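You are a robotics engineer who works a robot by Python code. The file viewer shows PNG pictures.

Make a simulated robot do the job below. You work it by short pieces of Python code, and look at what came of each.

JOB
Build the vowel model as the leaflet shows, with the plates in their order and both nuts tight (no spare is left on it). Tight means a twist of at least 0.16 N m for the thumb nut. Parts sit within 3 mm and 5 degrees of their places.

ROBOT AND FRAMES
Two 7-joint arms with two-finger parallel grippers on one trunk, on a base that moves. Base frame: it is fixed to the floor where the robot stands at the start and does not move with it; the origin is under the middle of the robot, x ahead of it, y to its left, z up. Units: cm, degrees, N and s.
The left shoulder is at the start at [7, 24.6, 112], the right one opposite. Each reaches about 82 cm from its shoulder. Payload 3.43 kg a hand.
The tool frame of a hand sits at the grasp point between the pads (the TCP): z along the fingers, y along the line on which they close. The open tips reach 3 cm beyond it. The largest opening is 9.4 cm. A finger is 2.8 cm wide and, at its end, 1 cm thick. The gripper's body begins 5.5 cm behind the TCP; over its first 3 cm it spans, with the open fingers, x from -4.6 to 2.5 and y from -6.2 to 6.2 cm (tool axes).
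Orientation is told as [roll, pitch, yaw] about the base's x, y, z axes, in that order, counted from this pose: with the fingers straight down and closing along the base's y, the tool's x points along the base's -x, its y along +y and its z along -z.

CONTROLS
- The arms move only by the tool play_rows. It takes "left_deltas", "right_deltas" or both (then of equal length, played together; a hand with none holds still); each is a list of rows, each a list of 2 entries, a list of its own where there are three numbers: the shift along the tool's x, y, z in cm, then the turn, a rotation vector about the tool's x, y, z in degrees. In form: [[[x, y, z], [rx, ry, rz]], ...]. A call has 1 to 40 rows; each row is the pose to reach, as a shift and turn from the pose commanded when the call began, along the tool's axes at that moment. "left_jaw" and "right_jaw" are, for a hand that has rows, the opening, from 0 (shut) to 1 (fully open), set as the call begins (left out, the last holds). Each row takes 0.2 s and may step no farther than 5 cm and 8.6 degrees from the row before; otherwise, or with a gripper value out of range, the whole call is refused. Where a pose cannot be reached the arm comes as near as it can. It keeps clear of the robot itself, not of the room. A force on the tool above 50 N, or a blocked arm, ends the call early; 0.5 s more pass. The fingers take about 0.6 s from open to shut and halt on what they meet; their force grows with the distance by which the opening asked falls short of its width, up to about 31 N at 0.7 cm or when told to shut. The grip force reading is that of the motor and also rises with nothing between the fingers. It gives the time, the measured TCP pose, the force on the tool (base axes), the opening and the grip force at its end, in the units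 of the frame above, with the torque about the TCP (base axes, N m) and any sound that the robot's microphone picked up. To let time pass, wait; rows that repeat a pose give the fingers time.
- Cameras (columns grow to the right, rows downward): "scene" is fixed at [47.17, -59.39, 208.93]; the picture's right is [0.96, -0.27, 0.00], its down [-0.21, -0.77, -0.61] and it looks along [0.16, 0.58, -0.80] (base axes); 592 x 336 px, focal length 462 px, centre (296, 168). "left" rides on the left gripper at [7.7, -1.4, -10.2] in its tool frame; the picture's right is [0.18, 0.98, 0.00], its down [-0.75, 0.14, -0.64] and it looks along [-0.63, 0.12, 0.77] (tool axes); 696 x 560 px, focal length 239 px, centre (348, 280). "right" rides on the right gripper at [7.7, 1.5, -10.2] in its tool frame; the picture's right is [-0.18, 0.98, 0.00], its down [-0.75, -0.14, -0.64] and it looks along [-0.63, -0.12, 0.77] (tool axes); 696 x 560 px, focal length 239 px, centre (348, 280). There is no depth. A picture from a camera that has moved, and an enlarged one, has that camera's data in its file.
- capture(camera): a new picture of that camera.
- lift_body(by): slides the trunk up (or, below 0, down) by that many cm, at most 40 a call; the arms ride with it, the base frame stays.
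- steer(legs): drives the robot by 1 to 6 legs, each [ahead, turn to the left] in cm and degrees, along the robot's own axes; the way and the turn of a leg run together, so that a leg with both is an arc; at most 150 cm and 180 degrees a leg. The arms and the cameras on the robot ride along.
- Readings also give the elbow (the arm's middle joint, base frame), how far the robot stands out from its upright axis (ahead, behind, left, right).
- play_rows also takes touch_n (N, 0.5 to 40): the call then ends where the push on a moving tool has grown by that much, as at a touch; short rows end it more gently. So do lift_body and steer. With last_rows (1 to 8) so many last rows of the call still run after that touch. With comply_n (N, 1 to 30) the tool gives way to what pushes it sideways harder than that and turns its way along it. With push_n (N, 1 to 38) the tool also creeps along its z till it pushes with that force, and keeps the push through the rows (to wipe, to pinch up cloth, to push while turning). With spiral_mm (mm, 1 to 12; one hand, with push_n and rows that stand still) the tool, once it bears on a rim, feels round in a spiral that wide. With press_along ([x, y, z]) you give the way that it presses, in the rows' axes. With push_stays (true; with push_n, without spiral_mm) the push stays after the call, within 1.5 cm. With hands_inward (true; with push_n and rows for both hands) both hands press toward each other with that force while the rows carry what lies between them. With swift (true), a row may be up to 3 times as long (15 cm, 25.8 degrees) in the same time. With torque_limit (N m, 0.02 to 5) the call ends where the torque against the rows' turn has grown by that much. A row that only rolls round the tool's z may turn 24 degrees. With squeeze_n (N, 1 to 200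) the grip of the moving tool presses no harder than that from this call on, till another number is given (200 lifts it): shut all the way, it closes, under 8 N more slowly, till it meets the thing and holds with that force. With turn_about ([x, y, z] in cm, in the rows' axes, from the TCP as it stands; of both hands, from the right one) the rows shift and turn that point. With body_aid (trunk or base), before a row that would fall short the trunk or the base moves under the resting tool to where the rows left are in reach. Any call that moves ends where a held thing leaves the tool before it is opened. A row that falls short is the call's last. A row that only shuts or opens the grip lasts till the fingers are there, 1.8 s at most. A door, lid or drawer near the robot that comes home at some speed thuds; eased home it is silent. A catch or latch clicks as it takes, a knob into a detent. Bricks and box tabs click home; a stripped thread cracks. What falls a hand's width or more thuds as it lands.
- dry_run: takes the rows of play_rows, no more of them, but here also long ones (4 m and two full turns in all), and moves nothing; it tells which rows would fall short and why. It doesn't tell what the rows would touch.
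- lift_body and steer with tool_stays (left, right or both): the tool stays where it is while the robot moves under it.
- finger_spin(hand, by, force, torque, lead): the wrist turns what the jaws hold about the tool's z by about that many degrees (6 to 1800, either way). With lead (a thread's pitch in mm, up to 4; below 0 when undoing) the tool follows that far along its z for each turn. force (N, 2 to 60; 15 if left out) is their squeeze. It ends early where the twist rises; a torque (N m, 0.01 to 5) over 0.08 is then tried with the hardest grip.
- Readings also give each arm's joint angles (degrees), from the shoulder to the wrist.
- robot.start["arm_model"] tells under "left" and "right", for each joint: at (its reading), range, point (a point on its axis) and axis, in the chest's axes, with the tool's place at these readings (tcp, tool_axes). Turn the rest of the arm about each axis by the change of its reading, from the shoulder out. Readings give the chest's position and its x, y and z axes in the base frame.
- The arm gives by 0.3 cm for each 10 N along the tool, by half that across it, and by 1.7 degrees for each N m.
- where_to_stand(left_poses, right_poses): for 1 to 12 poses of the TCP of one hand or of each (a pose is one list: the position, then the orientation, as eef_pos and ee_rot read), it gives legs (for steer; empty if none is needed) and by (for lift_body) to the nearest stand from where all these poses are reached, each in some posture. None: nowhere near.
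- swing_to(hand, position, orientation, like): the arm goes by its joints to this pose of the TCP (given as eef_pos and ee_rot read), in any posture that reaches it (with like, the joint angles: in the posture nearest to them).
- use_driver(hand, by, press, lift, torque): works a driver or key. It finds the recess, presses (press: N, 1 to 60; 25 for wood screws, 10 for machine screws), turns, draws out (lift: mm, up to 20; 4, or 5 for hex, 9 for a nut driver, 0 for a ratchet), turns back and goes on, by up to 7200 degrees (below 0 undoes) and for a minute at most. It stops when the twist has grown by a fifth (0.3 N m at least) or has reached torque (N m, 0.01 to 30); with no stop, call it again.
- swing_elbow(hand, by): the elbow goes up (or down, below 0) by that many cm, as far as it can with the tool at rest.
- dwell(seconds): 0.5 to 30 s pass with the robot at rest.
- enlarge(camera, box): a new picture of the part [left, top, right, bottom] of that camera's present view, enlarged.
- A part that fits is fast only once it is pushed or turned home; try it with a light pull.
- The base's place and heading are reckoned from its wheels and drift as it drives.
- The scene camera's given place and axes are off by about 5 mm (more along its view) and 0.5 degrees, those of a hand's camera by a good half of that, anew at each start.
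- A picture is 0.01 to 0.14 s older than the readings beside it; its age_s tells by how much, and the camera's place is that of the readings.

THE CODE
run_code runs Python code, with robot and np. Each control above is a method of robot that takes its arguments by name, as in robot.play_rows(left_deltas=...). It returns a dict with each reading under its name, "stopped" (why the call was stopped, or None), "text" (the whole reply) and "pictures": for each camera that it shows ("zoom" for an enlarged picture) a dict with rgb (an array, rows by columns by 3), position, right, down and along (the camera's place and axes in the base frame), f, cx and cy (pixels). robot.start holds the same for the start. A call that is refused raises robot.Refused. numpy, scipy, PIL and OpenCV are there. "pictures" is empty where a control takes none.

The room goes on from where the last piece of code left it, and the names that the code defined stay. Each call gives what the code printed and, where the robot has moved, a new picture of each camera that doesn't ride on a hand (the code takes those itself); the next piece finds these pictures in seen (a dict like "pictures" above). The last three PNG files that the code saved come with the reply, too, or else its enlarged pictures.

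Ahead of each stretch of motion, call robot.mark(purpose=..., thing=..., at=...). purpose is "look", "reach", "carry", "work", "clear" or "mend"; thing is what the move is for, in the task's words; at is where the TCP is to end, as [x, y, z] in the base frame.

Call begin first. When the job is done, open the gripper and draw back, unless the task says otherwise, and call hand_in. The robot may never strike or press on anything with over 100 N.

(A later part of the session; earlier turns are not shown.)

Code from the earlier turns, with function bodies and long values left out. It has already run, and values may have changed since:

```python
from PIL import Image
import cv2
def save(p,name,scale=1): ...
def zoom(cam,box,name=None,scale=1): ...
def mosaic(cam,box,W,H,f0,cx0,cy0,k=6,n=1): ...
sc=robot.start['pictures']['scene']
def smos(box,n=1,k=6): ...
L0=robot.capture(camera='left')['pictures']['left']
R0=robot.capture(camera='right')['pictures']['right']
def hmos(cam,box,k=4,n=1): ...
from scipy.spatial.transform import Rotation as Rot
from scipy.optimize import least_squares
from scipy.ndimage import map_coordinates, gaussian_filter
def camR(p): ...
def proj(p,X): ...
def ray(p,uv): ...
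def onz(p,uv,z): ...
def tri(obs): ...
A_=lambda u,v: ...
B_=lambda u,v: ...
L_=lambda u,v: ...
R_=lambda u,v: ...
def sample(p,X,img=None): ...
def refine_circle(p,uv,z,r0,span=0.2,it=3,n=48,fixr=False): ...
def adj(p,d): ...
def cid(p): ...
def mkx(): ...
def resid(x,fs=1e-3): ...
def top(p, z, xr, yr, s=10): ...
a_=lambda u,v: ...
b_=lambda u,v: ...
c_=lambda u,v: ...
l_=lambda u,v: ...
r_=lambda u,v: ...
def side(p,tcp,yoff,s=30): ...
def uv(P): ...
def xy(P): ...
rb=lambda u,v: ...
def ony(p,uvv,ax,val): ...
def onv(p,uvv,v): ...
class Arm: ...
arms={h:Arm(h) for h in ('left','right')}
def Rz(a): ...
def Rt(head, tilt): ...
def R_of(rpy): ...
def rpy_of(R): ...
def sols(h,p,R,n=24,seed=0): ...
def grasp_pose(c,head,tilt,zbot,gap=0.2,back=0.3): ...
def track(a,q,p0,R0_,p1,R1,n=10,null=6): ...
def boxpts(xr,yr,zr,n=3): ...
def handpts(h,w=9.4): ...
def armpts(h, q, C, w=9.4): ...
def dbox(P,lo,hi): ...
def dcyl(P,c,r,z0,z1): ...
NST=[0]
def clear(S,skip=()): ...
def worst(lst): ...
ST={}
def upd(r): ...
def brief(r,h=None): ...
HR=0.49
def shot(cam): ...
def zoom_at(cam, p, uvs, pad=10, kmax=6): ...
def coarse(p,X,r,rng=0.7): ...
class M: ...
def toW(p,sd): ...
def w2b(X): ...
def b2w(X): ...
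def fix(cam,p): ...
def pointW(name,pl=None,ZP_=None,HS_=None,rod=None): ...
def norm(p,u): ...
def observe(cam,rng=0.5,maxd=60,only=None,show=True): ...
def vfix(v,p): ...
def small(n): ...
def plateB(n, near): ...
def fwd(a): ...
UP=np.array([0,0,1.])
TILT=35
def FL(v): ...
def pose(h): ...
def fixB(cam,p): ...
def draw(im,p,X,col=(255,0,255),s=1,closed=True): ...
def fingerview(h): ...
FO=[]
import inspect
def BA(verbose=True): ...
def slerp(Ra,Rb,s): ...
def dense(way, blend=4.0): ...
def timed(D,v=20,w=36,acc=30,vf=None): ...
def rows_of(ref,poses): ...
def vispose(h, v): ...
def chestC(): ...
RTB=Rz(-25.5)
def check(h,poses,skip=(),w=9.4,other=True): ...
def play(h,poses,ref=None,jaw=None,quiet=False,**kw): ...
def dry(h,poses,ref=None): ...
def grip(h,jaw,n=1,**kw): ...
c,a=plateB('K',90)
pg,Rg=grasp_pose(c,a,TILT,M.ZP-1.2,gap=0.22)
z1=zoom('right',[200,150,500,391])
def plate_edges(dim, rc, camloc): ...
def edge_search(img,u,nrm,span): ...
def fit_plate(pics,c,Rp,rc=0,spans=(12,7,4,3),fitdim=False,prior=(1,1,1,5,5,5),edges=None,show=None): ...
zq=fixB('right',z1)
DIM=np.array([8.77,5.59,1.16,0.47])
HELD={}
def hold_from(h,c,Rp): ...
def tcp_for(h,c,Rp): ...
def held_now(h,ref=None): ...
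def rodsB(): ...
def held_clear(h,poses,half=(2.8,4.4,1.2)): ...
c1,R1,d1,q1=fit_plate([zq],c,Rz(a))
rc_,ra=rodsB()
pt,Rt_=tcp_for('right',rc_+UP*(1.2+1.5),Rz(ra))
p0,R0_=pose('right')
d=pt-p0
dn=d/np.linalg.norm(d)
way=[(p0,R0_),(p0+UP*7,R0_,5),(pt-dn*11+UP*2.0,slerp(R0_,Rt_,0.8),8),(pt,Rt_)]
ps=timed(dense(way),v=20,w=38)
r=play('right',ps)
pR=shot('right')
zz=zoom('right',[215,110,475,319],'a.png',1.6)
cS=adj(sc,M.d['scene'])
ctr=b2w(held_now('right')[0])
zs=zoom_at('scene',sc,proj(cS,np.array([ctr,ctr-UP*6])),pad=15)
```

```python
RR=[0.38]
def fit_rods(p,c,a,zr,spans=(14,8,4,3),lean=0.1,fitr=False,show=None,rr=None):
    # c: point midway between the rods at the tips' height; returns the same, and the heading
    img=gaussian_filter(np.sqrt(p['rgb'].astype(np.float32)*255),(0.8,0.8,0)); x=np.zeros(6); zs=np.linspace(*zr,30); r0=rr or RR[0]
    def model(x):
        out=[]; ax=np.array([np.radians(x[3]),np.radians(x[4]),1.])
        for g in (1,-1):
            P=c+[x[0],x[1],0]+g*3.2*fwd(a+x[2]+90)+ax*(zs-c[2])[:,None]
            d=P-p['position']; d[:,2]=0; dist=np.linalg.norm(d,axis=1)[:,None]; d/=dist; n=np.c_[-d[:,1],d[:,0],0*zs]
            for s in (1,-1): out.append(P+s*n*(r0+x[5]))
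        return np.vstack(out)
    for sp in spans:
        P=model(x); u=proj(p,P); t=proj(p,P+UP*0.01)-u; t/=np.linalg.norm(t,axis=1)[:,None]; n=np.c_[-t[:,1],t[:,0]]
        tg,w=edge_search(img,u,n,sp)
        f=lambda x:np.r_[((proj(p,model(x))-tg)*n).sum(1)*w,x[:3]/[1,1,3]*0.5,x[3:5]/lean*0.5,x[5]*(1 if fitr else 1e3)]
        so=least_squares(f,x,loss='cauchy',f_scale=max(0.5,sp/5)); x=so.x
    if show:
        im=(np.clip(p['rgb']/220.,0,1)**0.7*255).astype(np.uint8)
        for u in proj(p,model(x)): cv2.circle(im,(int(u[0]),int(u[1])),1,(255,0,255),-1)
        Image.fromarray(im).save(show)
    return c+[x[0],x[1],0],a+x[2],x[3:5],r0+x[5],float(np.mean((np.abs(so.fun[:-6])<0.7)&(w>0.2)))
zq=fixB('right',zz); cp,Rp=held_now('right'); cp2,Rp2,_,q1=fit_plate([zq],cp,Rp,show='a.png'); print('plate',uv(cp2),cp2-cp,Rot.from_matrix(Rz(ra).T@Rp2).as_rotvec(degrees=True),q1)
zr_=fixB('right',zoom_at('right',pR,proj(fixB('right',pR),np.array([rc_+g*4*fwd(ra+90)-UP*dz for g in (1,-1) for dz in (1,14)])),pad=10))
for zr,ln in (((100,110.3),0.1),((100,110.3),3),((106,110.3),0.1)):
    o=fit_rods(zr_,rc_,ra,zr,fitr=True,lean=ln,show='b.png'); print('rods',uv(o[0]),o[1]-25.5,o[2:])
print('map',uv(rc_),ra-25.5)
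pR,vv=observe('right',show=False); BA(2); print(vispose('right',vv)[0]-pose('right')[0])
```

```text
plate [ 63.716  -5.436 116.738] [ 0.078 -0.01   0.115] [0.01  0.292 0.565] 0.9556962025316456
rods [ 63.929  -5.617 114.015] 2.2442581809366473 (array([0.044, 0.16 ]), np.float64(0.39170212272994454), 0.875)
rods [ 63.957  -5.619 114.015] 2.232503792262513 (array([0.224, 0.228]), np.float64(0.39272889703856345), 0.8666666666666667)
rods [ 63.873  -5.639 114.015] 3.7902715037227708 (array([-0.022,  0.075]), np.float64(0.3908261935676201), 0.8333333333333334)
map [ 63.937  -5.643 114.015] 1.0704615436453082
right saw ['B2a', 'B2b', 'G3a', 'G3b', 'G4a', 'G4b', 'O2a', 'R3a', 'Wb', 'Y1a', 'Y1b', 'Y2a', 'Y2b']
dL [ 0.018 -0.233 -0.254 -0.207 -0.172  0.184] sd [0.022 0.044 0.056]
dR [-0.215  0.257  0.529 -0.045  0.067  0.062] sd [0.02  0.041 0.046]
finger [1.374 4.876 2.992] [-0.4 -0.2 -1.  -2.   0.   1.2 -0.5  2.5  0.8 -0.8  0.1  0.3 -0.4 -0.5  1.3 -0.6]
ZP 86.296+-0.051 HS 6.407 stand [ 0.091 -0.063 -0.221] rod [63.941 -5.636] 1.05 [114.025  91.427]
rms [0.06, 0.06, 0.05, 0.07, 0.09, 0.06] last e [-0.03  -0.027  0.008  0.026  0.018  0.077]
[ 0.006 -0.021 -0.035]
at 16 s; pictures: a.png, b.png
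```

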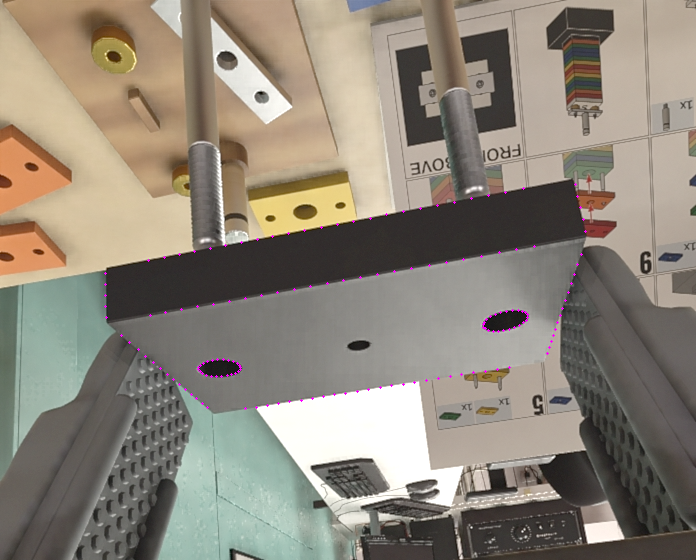

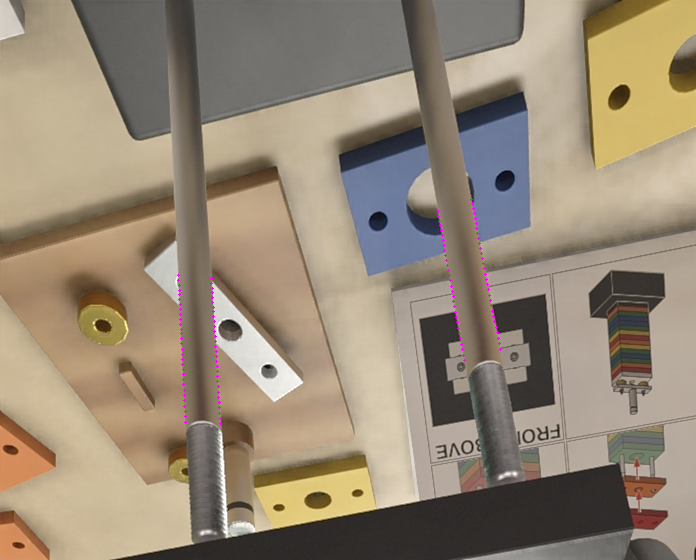

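```python
RR[0]=0.39
zq=fixB('right',zz); cp2,Rp2,_,q1=fit_plate([zq],cp,Rp); hold_from('right',cp2,Rp2)
rc_,ra=rodsB(); ref=vispose('right',vv)
pt,Rt_=tcp_for('right',rc_,Rz(ra))   # plate's top level with the tips
ps=timed(dense([ref,(pt+UP*1.8,Rt_),(pt-UP*2.5,Rt_)],0.4),v=4); check('right',ps)
r=play('right',ps,ref,touch_n=3)
zz=zoom('right',[215,110,475,319],'a.png',1.6)
```

```text
check right 8 rows {'rods': 1.1} other arm 24.2 margin 3 err 0.0
t 18.2 stopped None
  right uv [ 62.7   -5.64 113.57] rot [0.1, -35.7, 26.0] F [-0.4, -0.2, -0.6] T [0.01, 0.02, 0.01] w 8.73 ff 31.5 q [163.6, -3.0, 35.2, 110.3, -41.1, -38.4, 80.9]
  > right joints allow a turn about the tool's z of: [110.0, -280.0]
   miss [ 0.14 -0.13  0.05] [ 0.05 -0.31 -0.22]
at 18 s; pictures: scene, a.png
```

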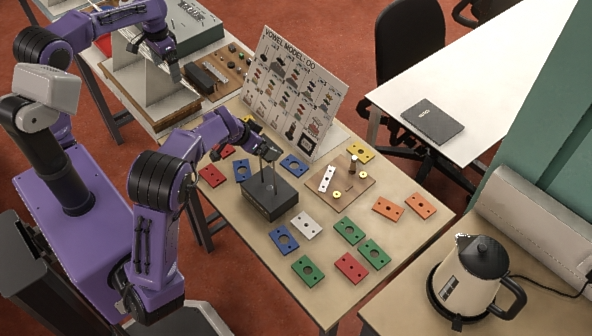

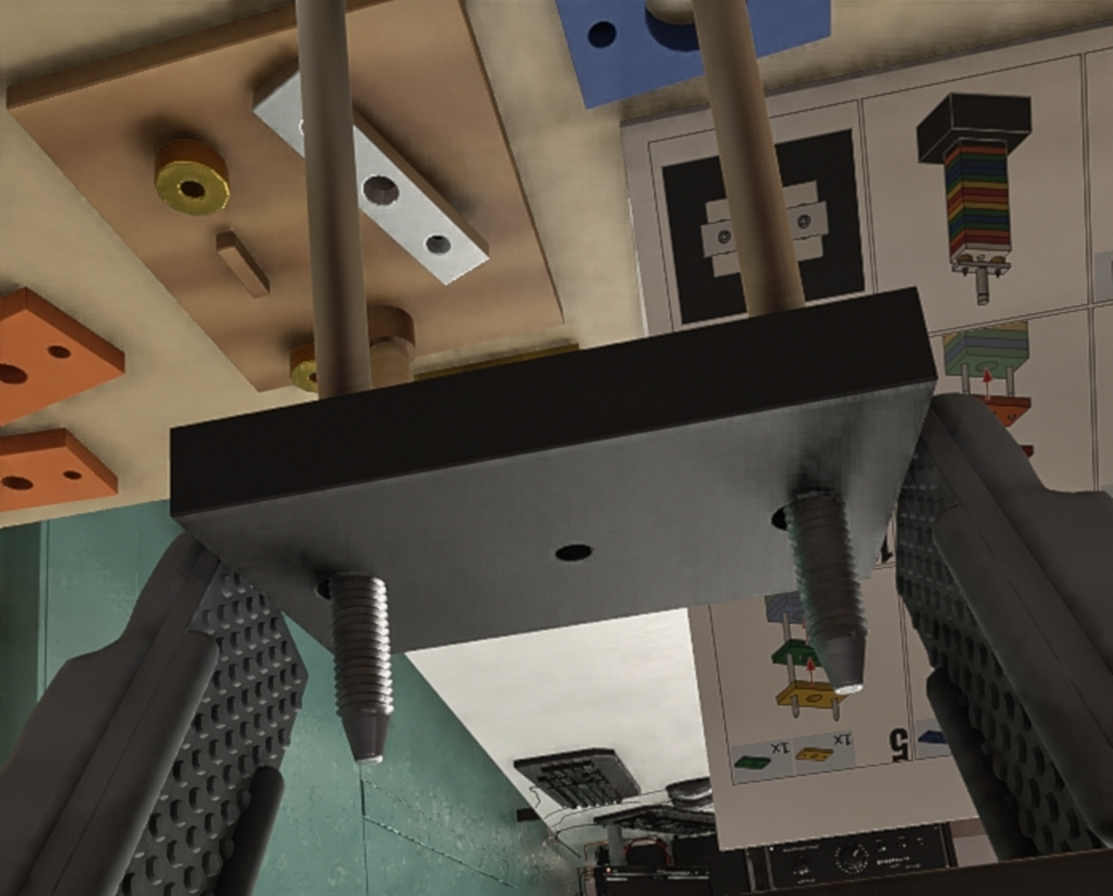

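```python
def comp(C,ref,T): return C[0]+C[1]@(ref[1].T@(T[0]-ref[0])),C[1]@ref[1].T@T[1]
def pdiff(A,B): return uv(A[0]-B[0]).round(2),Rot.from_matrix(RTB@A[1]@B[1].T@RTB.T).as_rotvec(degrees=True).round(2)
C0=(np.array([73.744,-2.303,94.314]),R_of([0,-35,118.201]))
C1=comp(C0,(np.array([73.766,-2.206,94.332]),R_of([0.1,-35.0,118.1])),(pg,Rg)); print(pdiff((p0,R0_),C1))
C2=comp(C1,(p0,R0_),way[-1]); print(pdiff(ref,C2))
C3=comp(C2,ref,ps[-1]); print(pdiff(pose('right'),C3))
CMD={'right':C3,'left':pose('left')}
def play(h,poses,ref=None,jaw=None,quiet=False,**kw):
    ref=CMD[h] if ref is None else ref
    a={h+'_deltas':rows_of(ref,poses)}
    if jaw is not None: a[h+'_jaw']=jaw
    r=robot.play_rows(**a,**kw); upd(r)
    CMD[h]=comp(CMD[h],ref,poses[-1]) if r['stopped'] is None else pose(h)
    if not quiet: brief(r,h); print('   miss',*pdiff(pose(h),poses[-1]),'vs cmd',*pdiff(pose(h),CMD[h]))
    return r
pR=shot('right'); zq=fixB('right',zz); cp,Rp=held_now('right'); cp2,Rp2,_,q1=fit_plate([zq],cp,Rp); print('plate',uv(cp2),cp2-cp,Rot.from_matrix(Rz(ra).T@Rp2).as_rotvec(degrees=True),q1)
def fit_rods(p,c,a,zr,spans=(14,8,4,3),show=None,rr=None):
    img=gaussian_filter(np.sqrt(p['rgb'].astype(np.float32)*255),(0.8,0.8,0)); x=np.zeros(2); zs=np.linspace(*zr,30); r0=rr or RR[0]
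    def model(x):
        out=[]
        for g in (1,-1):
            P=c+[x[0],x[1],0]+g*3.2*fwd(a+90)+UP*(zs-c[2])[:,None]
            d=P-p['position']; d[:,2]=0; d/=np.linalg.norm(d,axis=1)[:,None]; n=np.c_[-d[:,1],d[:,0],0*zs]
            for s in (1,-1): out.append(P+s*n*r0)
        return np.vstack(out)
    for sp in spans:
        P=model(x); u=proj(p,P); t=proj(p,P+UP*0.01)-u; t/=np.linalg.norm(t,axis=1)[:,None]; n=np.c_[-t[:,1],t[:,0]]
        tg,w=edge_search(img,u,n,sp)
        so=least_squares(lambda x:np.r_[((proj(p,model(x))-tg)*n).sum(1)*w,x*0.5],x,loss='cauchy',f_scale=max(0.5,sp/5)); x=so.x
    if show:
        im=(np.clip(p['rgb']/220.,0,1)**0.7*255).astype(np.uint8)
        for u in proj(p,model(x)): cv2.circle(im,(int(u[0]),int(u[1])),1,(255,0,255),-1)
        Image.fromarray(im).save(show)
    return c+[x[0],x[1],0],float(np.mean((np.abs(so.fun[:-2])<0.8)&(w>0.2)))
o=fit_rods(zq,rc_,ra,(104,108.5)); print('rods',uv(o[0]),o[1],'plate-rods',uv(cp2-o[0]))
```

```text
(array([ 0.07, -0.03, -0.02]), array([ 0.09,  0.17, -0.25]))
(array([-0.02,  0.16, -0.1 ]), array([0.09, 0.15, 0.06]))
(array([ 0.11,  0.04, -0.05]), array([ 0.14, -0.16, -0.17]))
plate [ 63.988  -5.841 111.524] [-0.066 -0.107 -0.059] [ 0.035 -0.242 -0.309] 0.8037974683544303
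rods [ 63.953  -5.763 114.025] 0.7666666666666667 plate-rods [ 0.034 -0.078 -2.501]
at 18 s; pictures: none, as the robot has not moved
```

```python
r=robot.capture(camera='right'); print({k:v for k,v in r.items() if k!='pictures'})
p=r['pictures']['right']; p0,R=pose('right'); print((p['position']-p0)@R,Rot.from_matrix(R.T@camR(p)).as_rotvec(degrees=True),p['age_s'])
print((zz['position']-p0)@R,Rot.from_matrix(R.T@camR(zz)).as_rotvec(degrees=True),zz['age_s'])
p=shot('left'); p0,R=pose('left'); print((p['position']-p0)@R,Rot.from_matrix(R.T@camR(p)).as_rotvec(degrees=True),p['age_s'])
for pp,h in ((L0,'left'),(R0,'right')):
    p0,R=np.array(robot.start[h+'_eef_pos']),R_of(robot.start[h+'_ee_rot']); print(h,(pp['position']-p0)@R,Rot.from_matrix(R.T@camR(pp)).as_rotvec(degrees=True))
```

```text
{'stopped': None, 'text': 'taken', 'taken': ''}
[  7.746   1.355 -10.218] [-28.933 -34.909  95.998] 0.013
[  7.746   1.355 -10.218] [-28.933 -34.909  95.998] 0.013
[  7.743  -1.557 -10.16 ] [-33.283 -27.617  75.918] 0.028
left [  7.7   -1.36 -10.18] [-33.249 -27.694  75.943]
right [  7.805   1.373 -10.1  ] [-29.087 -34.799  95.947]
at 18 s; pictures: none, as the robot has not moved
```

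```python
XN={}
for h,s in (('left',-1),('right',1)):
    az=np.radians(10.63)*s; e=np.radians(40); rad=np.array([np.cos(az),np.sin(az),0])
    rt=np.array([-np.sin(az),np.cos(az),0]); al=-rad*np.sin(e)+UP*np.cos(e); XN[h]=(np.array([7.72,1.45*s,-10.19]),np.stack([rt,np.cross(al,rt),al],1))
    print(h,Rot.from_matrix(XN[h][1]).as_rotvec(degrees=True))
FO=[(h,g,sx,u,XN[h][0],XN[h][1]) for h,g,sx,u,_,_ in FO]
def withpose(p,pos,R):
    q=dict(p); q['position']=pos; q['right'],q['down'],q['along']=R.T; return q
def at_tcp(h,p,T):   # the picture's camera, calibrated, for the TCP pose T
    return adj(withpose(p,T[0]+T[1]@XN[h][0],T[1]@XN[h][1]),M.d[h])
def fused(h,p):      # TCP pose: mean of the hand's reading and the camera's
    p0,R=pose(h); R2=camR(p)@XN[h][1].T; p2=p['position']-R2@XN[h][0]; return (p0+p2)/2,slerp(R,R2,0.5)
def fixB(h,p): return at_tcp(h,p,fused(h,p))
def vispose(h,v):
    b=adj(v['p'],M.d[h]+v['e']); a=at_tcp(h,v['p'],(np.zeros(3),np.eye(3))); R=camR(b)@camR(a).T; return b['position']-R@a['position'],R
_src=inspect.getsource(BA) if False else None
BA(2); rc_,ra=rodsB()
T=fused('right',zz); zq=at_tcp('right',zz,T); cp,Rp=held_now('right',T); cp2,Rp2,_,q1=fit_plate([zq],cp,Rp); HELD['right']=((cp2-T[0])@T[1],T[1].T@Rp2); print(HELD['right'][0],q1)
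o=fit_rods(zq,rc_,ra,(104,108.5)); print('rods',uv(o[0]),o[1],'map',uv(rc_),'plate-rods',uv(cp2-o[0]),Rot.from_matrix(Rz(ra).T@Rp2).as_rotvec(degrees=True))
seat=np.r_[o[0][:2],M.rod[4]+1.2]
pt,Rt_=tcp_for('right',seat,Rz(ra)); top_=np.r_[pt[:2],T[0][2]]
ps=timed(dense([T,(top_-UP*1.5,Rt_),(pt-UP*0.4,Rt_)],0.4),v=6); check('right',ps); dry('right',ps,T)
r=play('right',ps,T,touch_n=3); print('seat miss',pose('right')[0][2]-pt[2])
zz=zoom('right',[215,110,475,319],'a.png',1.6)
```

```text
left [-33.295 -27.627  75.905]
right [-29.009 -34.96   96.051]
dL [-0.025 -0.233 -0.021 -0.217 -0.285  0.302] sd [0.021 0.044 0.056]
dR [-0.092  0.074  0.65  -0.043 -0.044  0.138] sd [0.02  0.04  0.046]
finger [1.345 4.773 2.901] [ 0.2 -0.1 -0.3 -1.9  0.5  0.1  0.1  1.5  0.1 -0.2 -0.3  0.8 -1.  -0.7  0.9 -0.7]
ZP 86.139+-0.050 HS 6.401 stand [ 0.174 -0.128 -0.222] rod [63.939 -5.568] 0.9 [113.834  91.268]
rms [0.06, 0.05, 0.07, 0.06, 0.09, 0.07] last e [-0.068 -0.028 -0.034  0.031 -0.033  0.036]
[ 0.151 -0.011  2.642] 0.8037974683544303
rods [ 64.066  -5.598 113.834] 0.8083333333333333 map [ 63.939  -5.568 113.834] plate-rods [ 0.03  -0.086 -2.502] [ 0.11  -0.273 -0.302]
  check right 18 rows {'box': -0.5, 'rods': 1.0, 'table': 6.0} other arm 26.6 margin 8 err 0.0
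  dry: every row is in reach
t 27.2 stopped stopped in row 18 (right hand): the force on the tool changed by as much as was asked; the commanded pose now lies on the row's line, as far along as the tool got
  right uv [62.67 -5.56 94.8 ] rot [0.1, -35.6, 26.5] F [0.4, 0.1, 0.2] T [0.06, 0.06, -0.03] w 8.73 ff 30.8 q [131.7, -2.3, 35.9, 111.0, -97.4, -43.0, 129.9]
  > right joints allow a turn about the tool's z of: [40.0, -180.0]
  > stopped in row 18 (right hand): the force on the tool changed by as much as was asked; the commanded pose now lies on the row's line, as far along as the tool got
   miss [0.01 0.04 0.49] [ 0.14 -0.21  0.18] vs cmd [0. 0. 0.] [-0.  0.  0.]
seat miss 0.0911643624411056
at 27 s; pictures: scene, a.png
```

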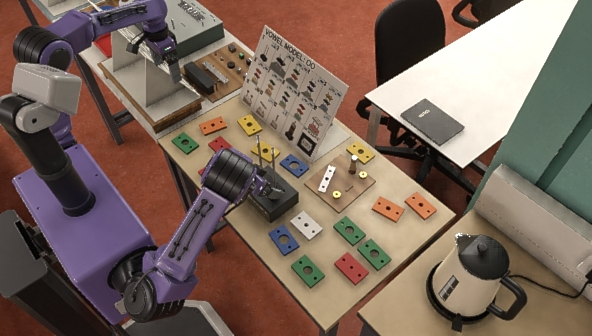

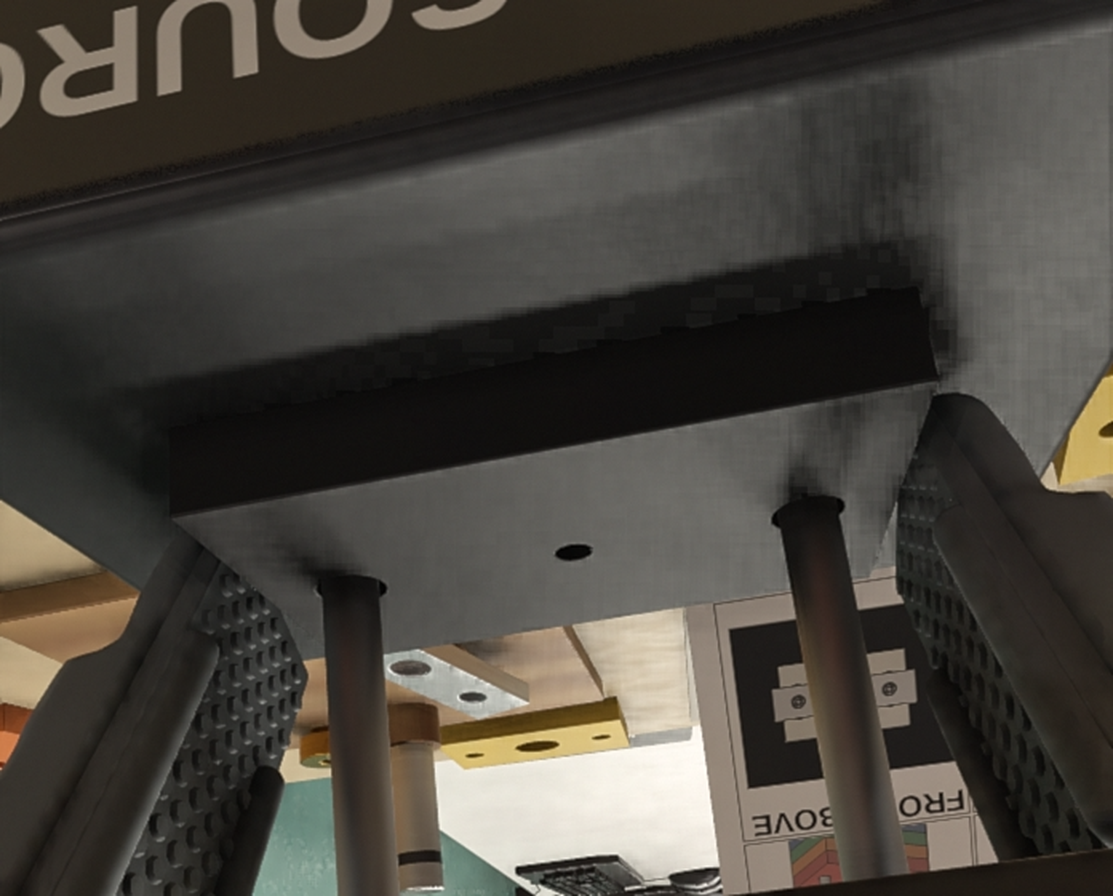

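```python
def observe(cam,rng=0.4,maxd=60,only=None,show=False):
    p=shot(cam); T=fused(cam,p); pos,Rr=T[0]+T[1]@XN[cam][0],T[1]@XN[cam][1]; p=withpose(p,pos,Rr)
    q=fix(cam,p); ob=[]; im=p['rgb'].copy()
    for n in M.pl:
        if n in M.gone or (only and n not in only): continue
        X=np.array([pointW(n+'a'),pointW(n+'b')]); c=(X-q['position'])@camR(q); u=proj(q,X); dist=np.linalg.norm(c,axis=1)
        ok=(c[:,2]>3)&(u[:,0]>15)&(u[:,0]<681)&(u[:,1]>15)&(u[:,1]<400)&(dist<maxd)&((q['position'][2]-M.ZP)/dist>0.3)
        if not ok.any(): continue
        z=withpose(zoom_at(cam,p,u[ok],pad=max(8,1.6*239/c[ok,2].min())),pos,Rr); zq=fix(cam,z)
        for s,Xi,o in zip('ab',X,ok):
            if not o: continue
            Xc=coarse(zq,Xi,HR,rng); uu,r,res=refine_circle(zq,proj(zq,Xc),M.ZP,HR,span=0.18)
            if abs(r-HR)<0.035 and res<0.014:
                ob.append((n+s,norm(z,uu),min(z['f'],960))); b=norm(z,uu)*p['f']+[348,280]; cv2.circle(im,(int(b[0]),int(b[1])),3,(0,255,255),1)
    v=dict(cam=cam,stand=M.cur,p={k:v for k,v in p.items() if k!='rgb'},obs=ob); M.views.append(v)
    if show: Image.fromarray(im).save(cam+'.png')
    print(cam,'saw',' '.join(o[0] for o in ob)); return p,v
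COL={'K':'black','O':'orange','G':'green','B':'blue','Y':'yellow','R':'red','W':'white'}
GAP=0.15
def hover_pose(n,near=0,tilt=None,up=3.5,back=1.5):
    c,a=plateB(n,near); pg,Rg=grasp_pose(c,a,TILT if tilt is None else tilt,M.ZP-1.2,gap=GAP); return (pg+UP*up-fwd(a)*back,Rg),(pg,Rg)
def W_(u,v,z): return xy(np.array([u,v,z],float))
def release(h,jaw=1.0):
    robot.mark(purpose='clear',thing=CUR[0],at=FL(pose(h)[0]-fwd(25.5)*5+UP*3))
    r=robot.play_rows(**{h+'_deltas':[[[0,0,0],[0,0,0]]],h+'_jaw':jaw}); upd(r); HELD.pop(h,None); print('released',r[h+'_gripper_width'],r[h+'_force'],r['stopped'])
CUR=['black plate']
NST[0]=1
hv,gp=hover_pose('O2'); p0,R0_=CMD['right']; u0=uv(p0)
way=[(p0,R0_),(W_(u0[0]-6.5,u0[1],u0[2]+4.5),R0_,3),(W_(60,-24,99),slerp(R0_,hv[1],0.3),9),(hv[0]+UP*2-fwd(40)*6,slerp(R0_,hv[1],0.9),5),hv]
ps=timed(dense(way),v=22); check('right',ps); dry('right',ps,CMD['right'])
```

```text
check right 17 rows {'box': 0.3, 'stack': 0.3, 'rods': 1.1, 'table': 3.5, 'board': 4.5} other arm 30.0 margin 12 err 0.0
  dry: every row is in reach
at 27 s; pictures: scene
```

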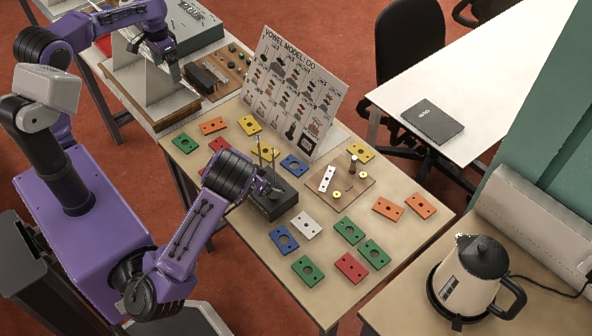

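```python
ZT=M.ZP-1.2
def clear(S,skip=()):
    P=S[:,:3]; o={}; zb=M.rod[4]; rc=uv(rodsB()[0])[:2]; Q0=P.copy(); P=P.copy(); P[:,:2]-=rc-[63.93,-5.55]
    o['table']=dbox(P,(49,-48,80),(106,40.5,ZT)); o['box']=dbox(P,(58.1,-13.1,ZT),(69.7,2.1,zb))
    o['rods']=np.minimum(dcyl(P,(63.93,-2.35),.4,91,M.rod[3]),dcyl(P,(63.93,-8.75),.4,91,M.rod[3]))
    if NST[0]: o['stack']=dbox(P,(61.1,-9.97,91),(66.76,-1.13,zb+1.2*NST[0]))
    a=np.radians(30.4); Q=P-[83.6,0,ZT]; Q=np.c_[Q[:,0]*np.cos(a)-Q[:,2]*np.sin(a),Q[:,1],Q[:,0]*np.sin(a)+Q[:,2]*np.cos(a)]
    o['leaflet']=dbox(Q,(0,-3.5,0),(0.5,38.4,30.2))
    o['neigh']=np.minimum(dbox(P,(50,42,80),(75,95,91.5)),dbox(P,(50,44.5,80),(72,95,118)))
    o['kettle']=dcyl(P,(82,-66),13,80,111); o['mic']=dcyl(P,(91.25,-15.4),1.3,85,94); o['board']=dbox(P,(76,-24,ZT),(94.5,-7.5,ZT+2.6))
    return {k:float((v-S[:,3]).min()) for k,v in o.items() if k not in skip}
release('right')
CUR[0]='orange plate'; robot.mark(purpose='reach',thing=CUR[0],at=FL(gp[0]))
r=play('right',ps); print(uv(r['right_elbow']))
pR,vv=observe('right',show=True); BA(); print('vis-cmd',pdiff(vispose('right',vv),CMD['right']))
save(smos([235,160,310,228]),'a.png',1.5)
```

```text
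released 9.38 [-1.0, 0.2, -0.5] None
t 31.7 stopped None
  right uv [ 86.8  -34.14  91.8 ] rot [-0.2, -34.5, 40.1] F [-0.5, -0.2, 0.4] T [-0.02, -0.02, 0.04] w 9.38 ff 0.0 q [101.7, -0.6, -24.0, 46.3, -129.0, 40.0, 111.9]
  > right joints allow a turn about the tool's z of: [60.0, -300.0]
   miss [-0.17 -0.12  0.01] [-0.29  0.44 -0.12] vs cmd [-0.17 -0.12  0.01] [-0.29  0.44 -0.12]
[ 47.248 -28.187 122.17 ]
right saw O3a
ZP 86.154+-0.048 HS 6.400 stand [ 0.167 -0.127 -0.228] rod [63.937 -5.568] 0.92 [113.846  91.283]
rms [0.05, 0.07, 0.06, 0.09, 0.07, 0.02] last e [-0.013 -0.026 -0.004  0.026 -0.013  0.002]
vis-cmd (array([-0.22, -0.16, -0.03]), array([-0.3 ,  0.47, -0.06]))
at 32 s; pictures: scene, right.png, a.png
```

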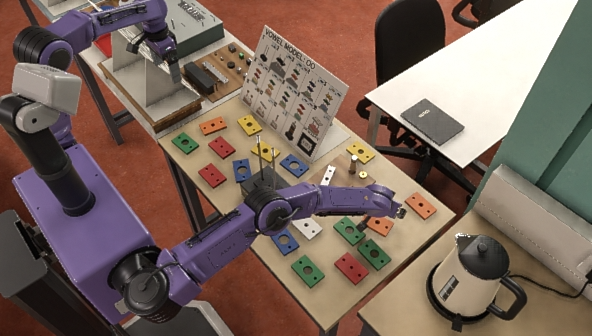

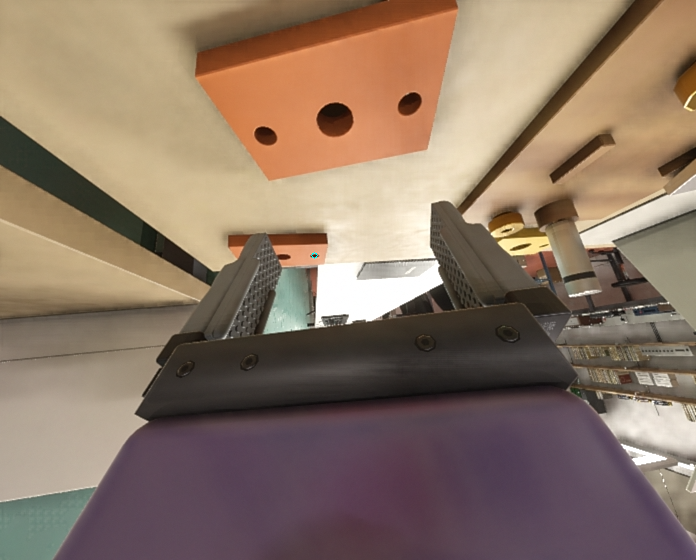

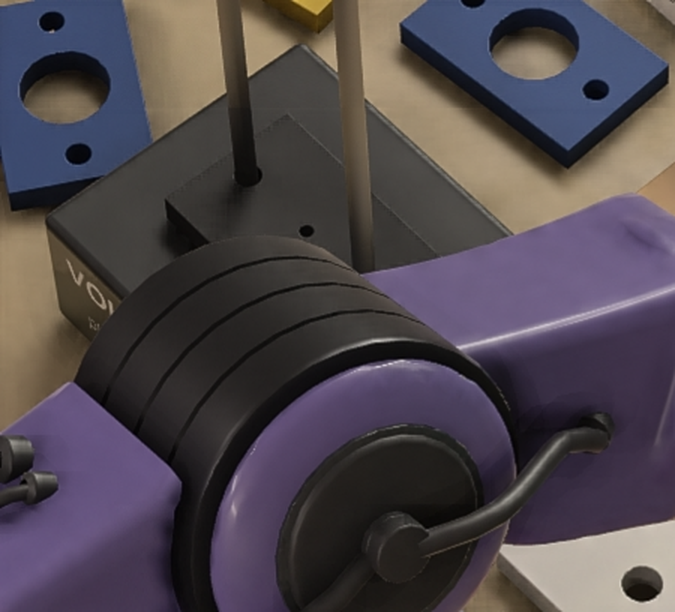

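```python
def see_plate(h,n,near=0,show=None):
    p=shot(h); T=fused(h,p); c,a=plateB(n,near); B=c+boxpts((-2.8,2.8),(-4.4,4.4),(-1.2,0),2)@Rz(a).T
    z=at_tcp(h,zoom_at(h,p,np.clip(proj(at_tcp(h,p,T),B),0,[696,560]),pad=14),T)
    c2,R2,_,q=fit_plate([z],c,Rz(a),prior=(1,1,0.15,0.15,0.15,5),spans=(16,9,5,3),show=show)
    e=Rot.from_matrix(Rz(a).T@R2).as_rotvec(degrees=True); print('  plate',n,'off map',uv(c2-c).round(2),e.round(2),'q',round(q,2))
    return T,c2,a+e[2],q
T,c,a,q=see_plate('right','O2',show='a.png')
def sim(h,poses,q0=None,null=0,C=None,sub=2,start=None):
    a=arms[h]; q=np.array(ST[h+'_joint angles'] if q0 is None else q0,float); C=chestC() if C is None else C; Q=[q]; E=[]
    pp,RR_,_,_=a.fk(q); prev=(pp,RR_)
    for p,R in poses:
        tg=(uv(p)-C,RTB@R)
        for s in np.linspace(0,1,sub+1)[1:]: q,e=a.ik(prev[0]+(tg[0]-prev[0])*s,slerp(prev[1],tg[1],s),q,it=14,null=null)
        prev=tg; Q.append(q); E.append(e)
    return np.array(Q),np.array(E)
for nl in (0,1,3):
    Q,E=sim('right',ps,[131.7,-2.3,35.9,111.0,-97.4,-43.0,129.9],null=nl); print(nl,Q[-1].round())
print(Q.round())
```

```text
plate O2 off map [ 0.01 -0.12 -0.02] [ 0.04 -4.23 -0.05] q 0.89
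0 [ 101.    0.  -22.   45. -131.   39.  113.]
1 [ 93.  29.  53.  45. -45. -38.   1.]
3 [ 91.  30.  58.  45. -51. -40.   3.]
[[ 132.   -2.   36.  111.  -97.  -43.  130.]
 [ 130.    0.   38.  112.  -98.  -46.  130.]
 [ 131.    3.   40.  115.  -97.  -50.  130.]
 [ 133.    6.   43.  120.  -95.  -54.  132.]
 [ 136.   12.   44.  126.  -95.  -57.  132.]
 [ 136.   21.   41.  130. -101.  -56.  127.]
 [ 136.   31.   37.  132. -105.  -55.  120.]
 [ 137.   39.   32.  132. -108.  -53.  110.]
 [ 137.   46.   29.  128. -109.  -49.   99.]
 [ 135.   49.   28.  122. -107.  -44.   87.]
 [ 131.   49.   29.  113. -103.  -39.   76.]
 [ 127.   47.   30.  104.  -96.  -33.   63.]
 [ 121.   45.   33.   93.  -85.  -30.   47.]
 [ 112.   43.   39.   81.  -72.  -31.   30.]
 [ 103.   40.   47.   67.  -62.  -34.   17.]
 [  97.   35.   53.   56.  -56.  -37.    9.]
 [  93.   32.   57.   48.  -52.  -39.    4.]
 [  91.   30.   58.   45.  -51.  -40.    3.]]
at 32 s; pictures: a.png
```

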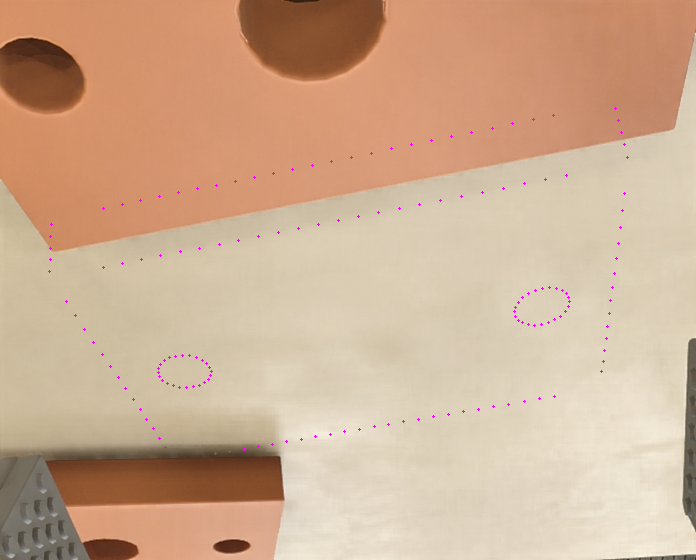

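```python
mB2=smos([255,130,450,300],n=1); save(mB2,'a.png',1.2); save(shot('right'),'b.png',1.5)
print(ST['right_eef_pos'],ST['right_ee_rot'],plateB('O2',0),M.pl['O2'],M.pl['O3'])
```

```text
[93.04, 6.55, 91.8] [-0.2, -34.5, 40.1] (array([95.182,  8.469, 86.154]), np.float64(40.12916973070131)) [95.293  8.202  2.267] [105.804   6.68    1.952]
at 32 s; pictures: a.png, b.png
```

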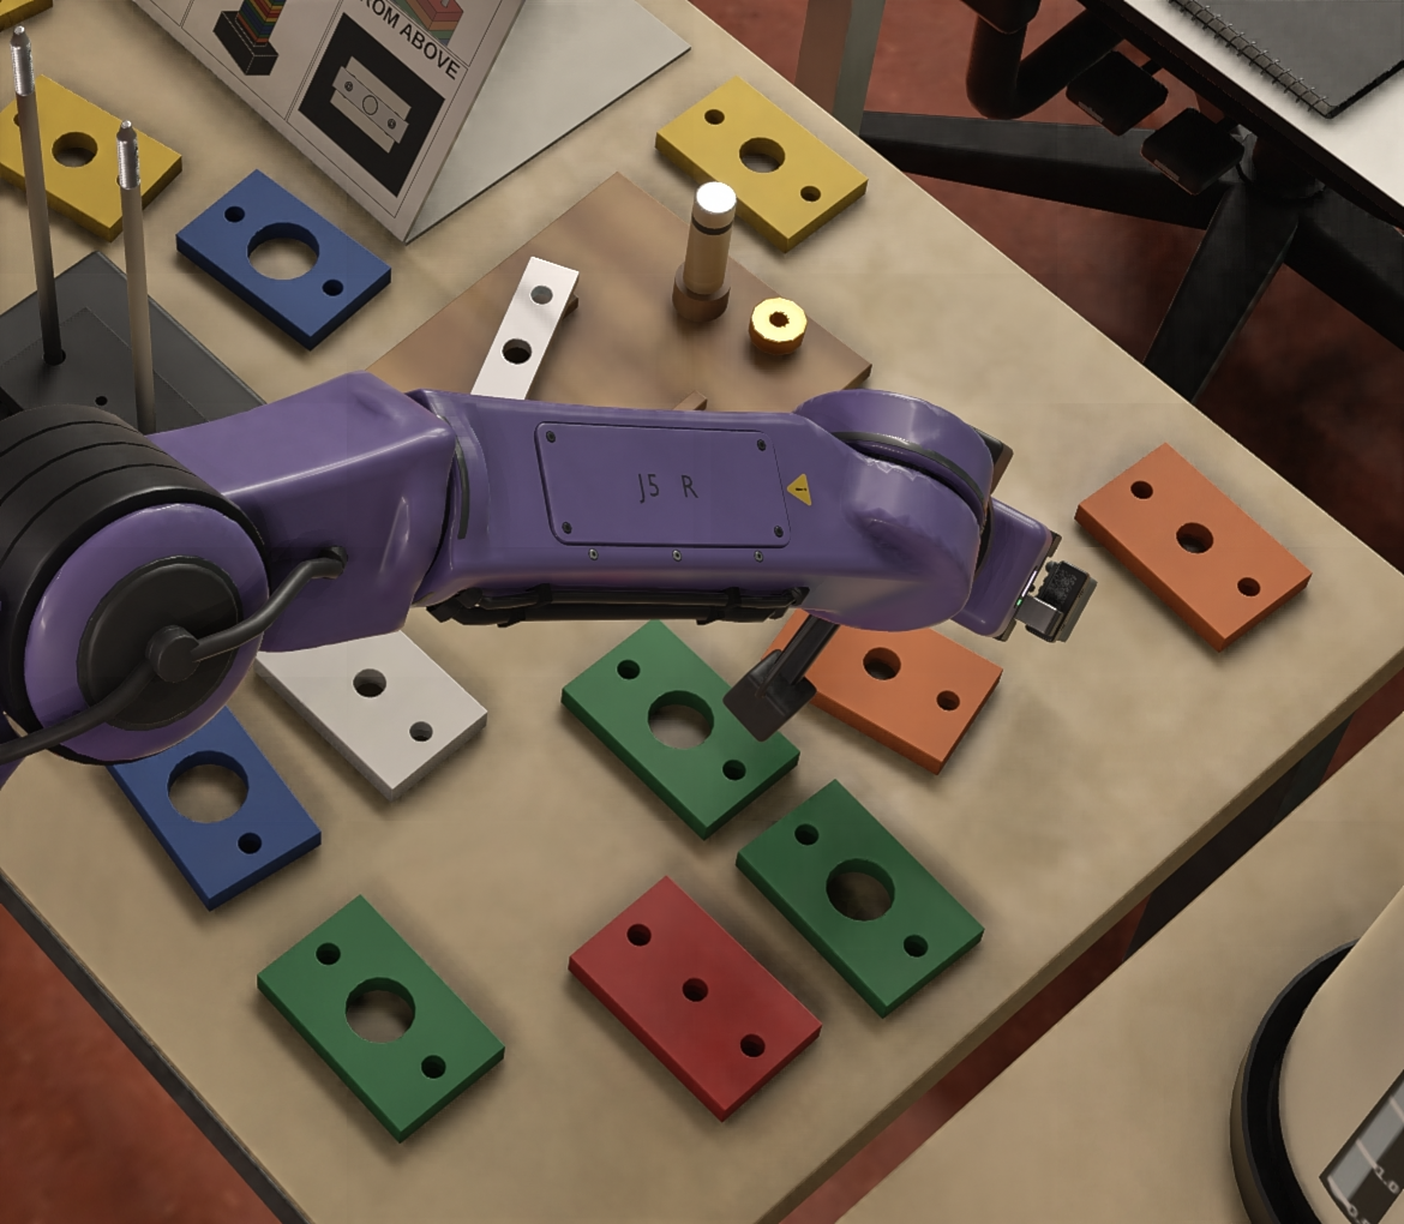

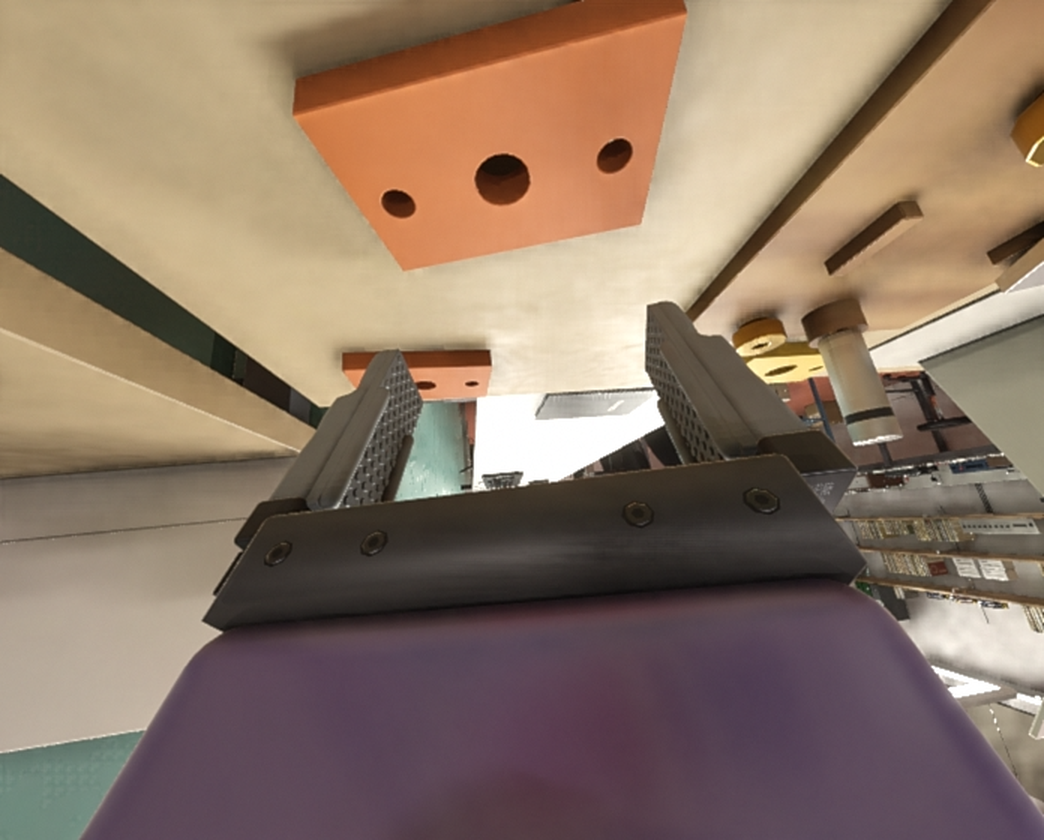

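```python
cB2=adj(mB2,M.d['scene']); hb=onz(cB2,np.array([947,700])/1.2,M.ZP); hc=onz(cB2,np.array([882,663])/1.2,M.ZP)
d=hc-hb; print(uv(hc),np.degrees(np.arctan2(d[1],d[0]))-115.5)
# the earlier observations of this plate no longer apply
M.pl['O2x']=M.pl['O2'].copy(); M.gone.add('O2x')
for v in M.views: v['obs']=[(('O2x'+k[-1]) if k[:-1]=='O2' else k,u,w) for k,u,w in v['obs']]
M.pl['O2']=np.array([hc[0],hc[1],np.arctan2(d[1],d[0])])
def fit_plate(pics,c,Rp,rc=0,spans=(12,7,4,3),fitdim=False,prior=(1,1,1,5,5,5),edges=None,show=None):
    edges=edges or plate_edges
    imgs=[gaussian_filter(np.sqrt(p['rgb'].astype(np.float32)*255),(0.8,0.8,0)) for p in pics]; x=np.zeros(10)
    cl=[(p['position']-c)@Rp for p in pics]
    def model(x,i):
        P,T=edges(DIM+x[6:],rc,cl[i]); R=Rp@Rot.from_rotvec(np.radians(x[3:6])).as_matrix(); return c+Rp@x[:3]+P@R.T,T@R.T
    for sp in spans:
        T_=[]
        for i,p in enumerate(pics):
            P,T=model(x,i); u=proj(p,P); t=proj(p,P+T*0.01)-u; t/=np.linalg.norm(t,axis=1)[:,None]; n=np.c_[-t[:,1],t[:,0]]
            T_.append((n,*edge_search(imgs[i],u,n,sp)))
        f=lambda x:np.concatenate([((proj(p,model(x,i)[0])-T_[i][1])*T_[i][0]).sum(1)*T_[i][2] for i,p in enumerate(pics)]+[x[:6]/np.array(prior)*0.5,x[6:]*(1 if fitdim else 1e3)])
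        fs=max(0.5,sp/5); npr=10
        def rho(z):
            o=np.stack([np.log1p(z),1/(1+z),-1/(1+z)**2]); o[0,-npr:]=z[-npr:]; o[1,-npr:]=1; o[2,-npr:]=0; return o
        so=least_squares(f,x,loss=rho,f_scale=fs); x=so.x
    w=np.concatenate([t[2] for t in T_])
    if show:
        ims=[]
        for i,p in enumerate(pics):
            im=(np.clip(p['rgb']/220.,0,1)**0.7*255).astype(np.uint8)
            for u in proj(p,model(x,i)[0]): cv2.circle(im,(int(u[0]),int(u[1])),1,(255,0,255),-1)
            ims.append(cv2.resize(im,(int(im.shape[1]*560/im.shape[0]),560)))
        Image.fromarray(np.hstack(ims)).save(show)
    return c+Rp@x[:3],Rp@Rot.from_rotvec(np.radians(x[3:6])).as_matrix(),DIM+x[6:],float(np.mean((np.abs(so.fun[:-10])<1.0*w)&(w>0.3)))
T,c,a,q=see_plate('right','O2',show='a.png'); print(uv(c),a-25.5)
pg,Rg=grasp_pose(c,a,TILT,c[2]-1.18,gap=GAP)
ps=timed(dense([T,(pg+UP*2.6,Rg),(pg,Rg)],1.5),v=5); check('right',ps)
Q,E=sim('right',ps); print(Q[-1].round(),E.max())
rc_,ra=rodsB(); pt,Rt_=grasp_pose(rc_,ra,TILT,rc_[2]+1.2,gap=GAP); d=pt-pg; d[2]=0; dn=d/np.linalg.norm(d)
ps2=timed(dense([(pg,Rg),(pg+UP*7,Rg,5),(pt-dn*11+UP*2.0,slerp(Rg,Rt_,0.8),8),(pt,Rt_)]),v=20,w=38)
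Q2,E2=sim('right',ps2,Q[-1]); print(Q2.round(),E2.round(1))
Q3,E3=sim('right',timed(dense([(pt,Rt_),(pt-UP*23,Rt_)])),Q2[-1]); print(Q3.round(),E3.round(1))
```

```text
[ 83.283 -34.847  86.154] 13.634135422451749
  plate O2 off map [0.03 0.   0.03] [0.02 0.94 0.42] q 0.58
[ 83.329 -34.581  86.185] 14.281348949906636
  check right 8 rows {'table': 0.2, 'board': 4.5} other arm 38.6 margin 22 err 0.0
[ 108.    4.  -13.   63. -120.   28.   96.] 0.008220665258822793
[[ 108.    4.  -13.   63. -120.   28.   96.]
 [ 109.    4.  -14.   64. -120.   28.   96.]
 [ 111.    3.  -15.   66. -121.   29.   97.]
 [ 115.    1.  -16.   69. -122.   31.   99.]
 [ 121.   -2.  -17.   74. -123.   32.  101.]
 [ 127.   -6.  -17.   81. -122.   31.  103.]
 [ 133.  -10.  -17.   87. -121.   31.  107.]
 [ 139.  -15.  -17.   91. -122.   32.  111.]
 [ 144.  -21.  -16.   95. -123.   35.  115.]
 [ 151.  -22.  -12.   98. -130.   34.  125.]
 [ 157.  -22.   -7.  100. -140.   34.  136.]
 [ 163.  -22.   -3.  101. -150.   35.  148.]
 [ 168.  -22.    2.  102. -159.   36.  159.]
 [ 169.  -22.    6.  100. -163.   40.  164.]
 [ 169.  -22.   10.  100. -163.   38.  171.]
 [ 169.  -22.   13.   97. -163.   46.  171.]
 [ 169.  -22.   14.   97. -163.   46.  171.]
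 [ 169.  -22.   14.   97. -163.   46.  171.]] [0.  0.  0.  0.  0.  0.  0.  0.  0.  0.  0.  0.  1.7 3.7 5.2 5.6 5.8]
[[ 169.  -22.   14.   97. -163.   46.  171.]
 [ 169.  -22.   15.   98. -163.   44.  171.]
 [ 169.  -22.   15.  101. -163.   39.  171.]
 [ 169.  -22.   17.  106. -160.   31.  171.]
 [ 169.  -22.   20.  113. -152.   19.  171.]
 [ 169.  -22.   22.  119. -146.    9.  171.]
 [ 161.  -22.   22.  117. -142.    1.  171.]
 [ 154.  -22.   23.  117. -139.   -7.  171.]
 [ 148.  -22.   26.  111.  -83.  -17.  121.]
 [ 145.  -22.   25.  111.  -90.  -19.  128.]
 [ 144.  -22.   25.  111.  -92.  -19.  130.]] [5.5 4.9 4.2 3.3 3.1 2.8 2.7 0.  0.  0. ]
at 32 s; pictures: a.png
```

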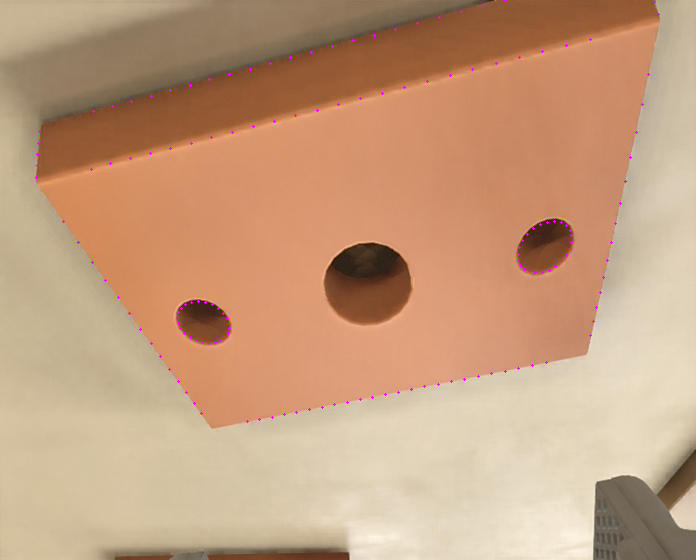

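```python
seq=ps[-1:]+ps2+timed(dense([(pt,Rt_),(pt-UP*23,Rt_)]))
r=robot.dry_run(right_deltas=rows_of(T,seq)); print(r['text']); print({k:v for k,v in r.items() if k!='text'})
C=chestC(); qn=np.array(ST['right_joint angles'])
hv=(pg+UP*3.5-fwd(a)*1.5,Rg)
for q in sols('right',uv(hv[0])-C,RTB@Rg,30): print(q.round(),(arms['right'].fk(q)[2][3]+C).round())
def selfmotion(h,q,steps,sgn):
    A=arms[h]; p,R,_,_=A.fk(q); out=[]; prev=None
    for i in range(steps):
        pp,RR_,P,ax=A.fk(q); J=np.vstack([np.cross(ax,pp-P).T,20*ax.T]); n=np.linalg.svd(J)[2][-1]
        n=n*np.sign(n[2])*sgn if prev is None else n*np.sign(n@prev); prev=n
        q,e=A.ik(p,R,q+n*10,it=10); out.append(np.r_[q,A.fk(q)[2][3]+C,e])
    return np.array(out)
print(selfmotion('right',qn,24,1).round()[1::2])
```

```text
right hand would fall short: row 12, 13, 14, 15, 16, 17, 18, 19, 20, 21, 22, 23, 24, 25, 26, 27, 28 (row 12: the arm would meet the robot's body; short by 1.0 cm and 0.0 degrees; another posture of the arm reaches the last pose; with body_aid the robot looks for a place from which the rows are in reach)
{'stopped': None, 'right hand would fall short': "row 12, 13, 14, 15, 16, 17, 18, 19, 20, 21, 22, 23, 24, 25, 26, 27, 28 (row 12: the arm would meet the robot's body; short by 1.0 cm and 0.0 degrees; another posture of the arm reaches the last pose; with body_aid the robot looks for a place from which the rows are in reach)", 'pictures': {}}
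[100.  45.  52.  72. -70. -34.  20.] [ 41. -46. 121.]
[117.  19.   6.  72.  22. -17. -45.] [ 44. -36. 129.]
[117.  13.  -2.  72.  48. -20. -61.] [ 45. -34. 129.]
[ 114.   -2.  -21.   72. -110.   34.   89.] [ 46. -27. 128.]
[114.  30.  21.  72. 142.  19. 164.] [ 43. -41. 127.]
[ 61.  47. 117.  72.  50.  62. 171.] [ 38. -47. 110.]
[  58.  -22. -122.   72.  -54.   90.   98.] [ 43. -19. 105.]
[[ 103.    4.  -13.   46. -143.   36.  118.   47.  -30.  123.    0.]
 [ 104.    9.   -3.   46. -158.   33.  125.   47.  -32.  123.    0.]
 [ 104.   10.   -0.   46. -163.   32.  127.   47.  -32.  123.    0.]
 [ 104.   10.   -0.   46. -163.   32.  127.   47.  -32.  123.    0.]
 [ 104.   10.   -0.   46. -163.   32.  127.   47.  -32.  123.    0.]
 [ 104.   10.   -0.   46. -163.   32.  127.   47.  -32.  123.    0.]
 [ 104.   10.   -0.   46. -163.   32.  127.   47.  -32.  123.    0.]
 [ 104.   10.   -0.   46. -163.   32.  127.   47.  -32.  123.    0.]
 [ 104.   10.   -0.   46. -163.   32.  127.   47.  -32.  123.    0.]
 [ 104.   10.   -0.   46. -163.   32.  127.   47.  -32.  123.    0.]
 [ 104.   10.   -0.   46. -163.   32.  127.   47.  -32.  123.    0.]
 [ 104.   10.   -0.   46. -163.   32.  127.   47.  -32.  123.    0.]]
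at 32 s; pictures: scene
```

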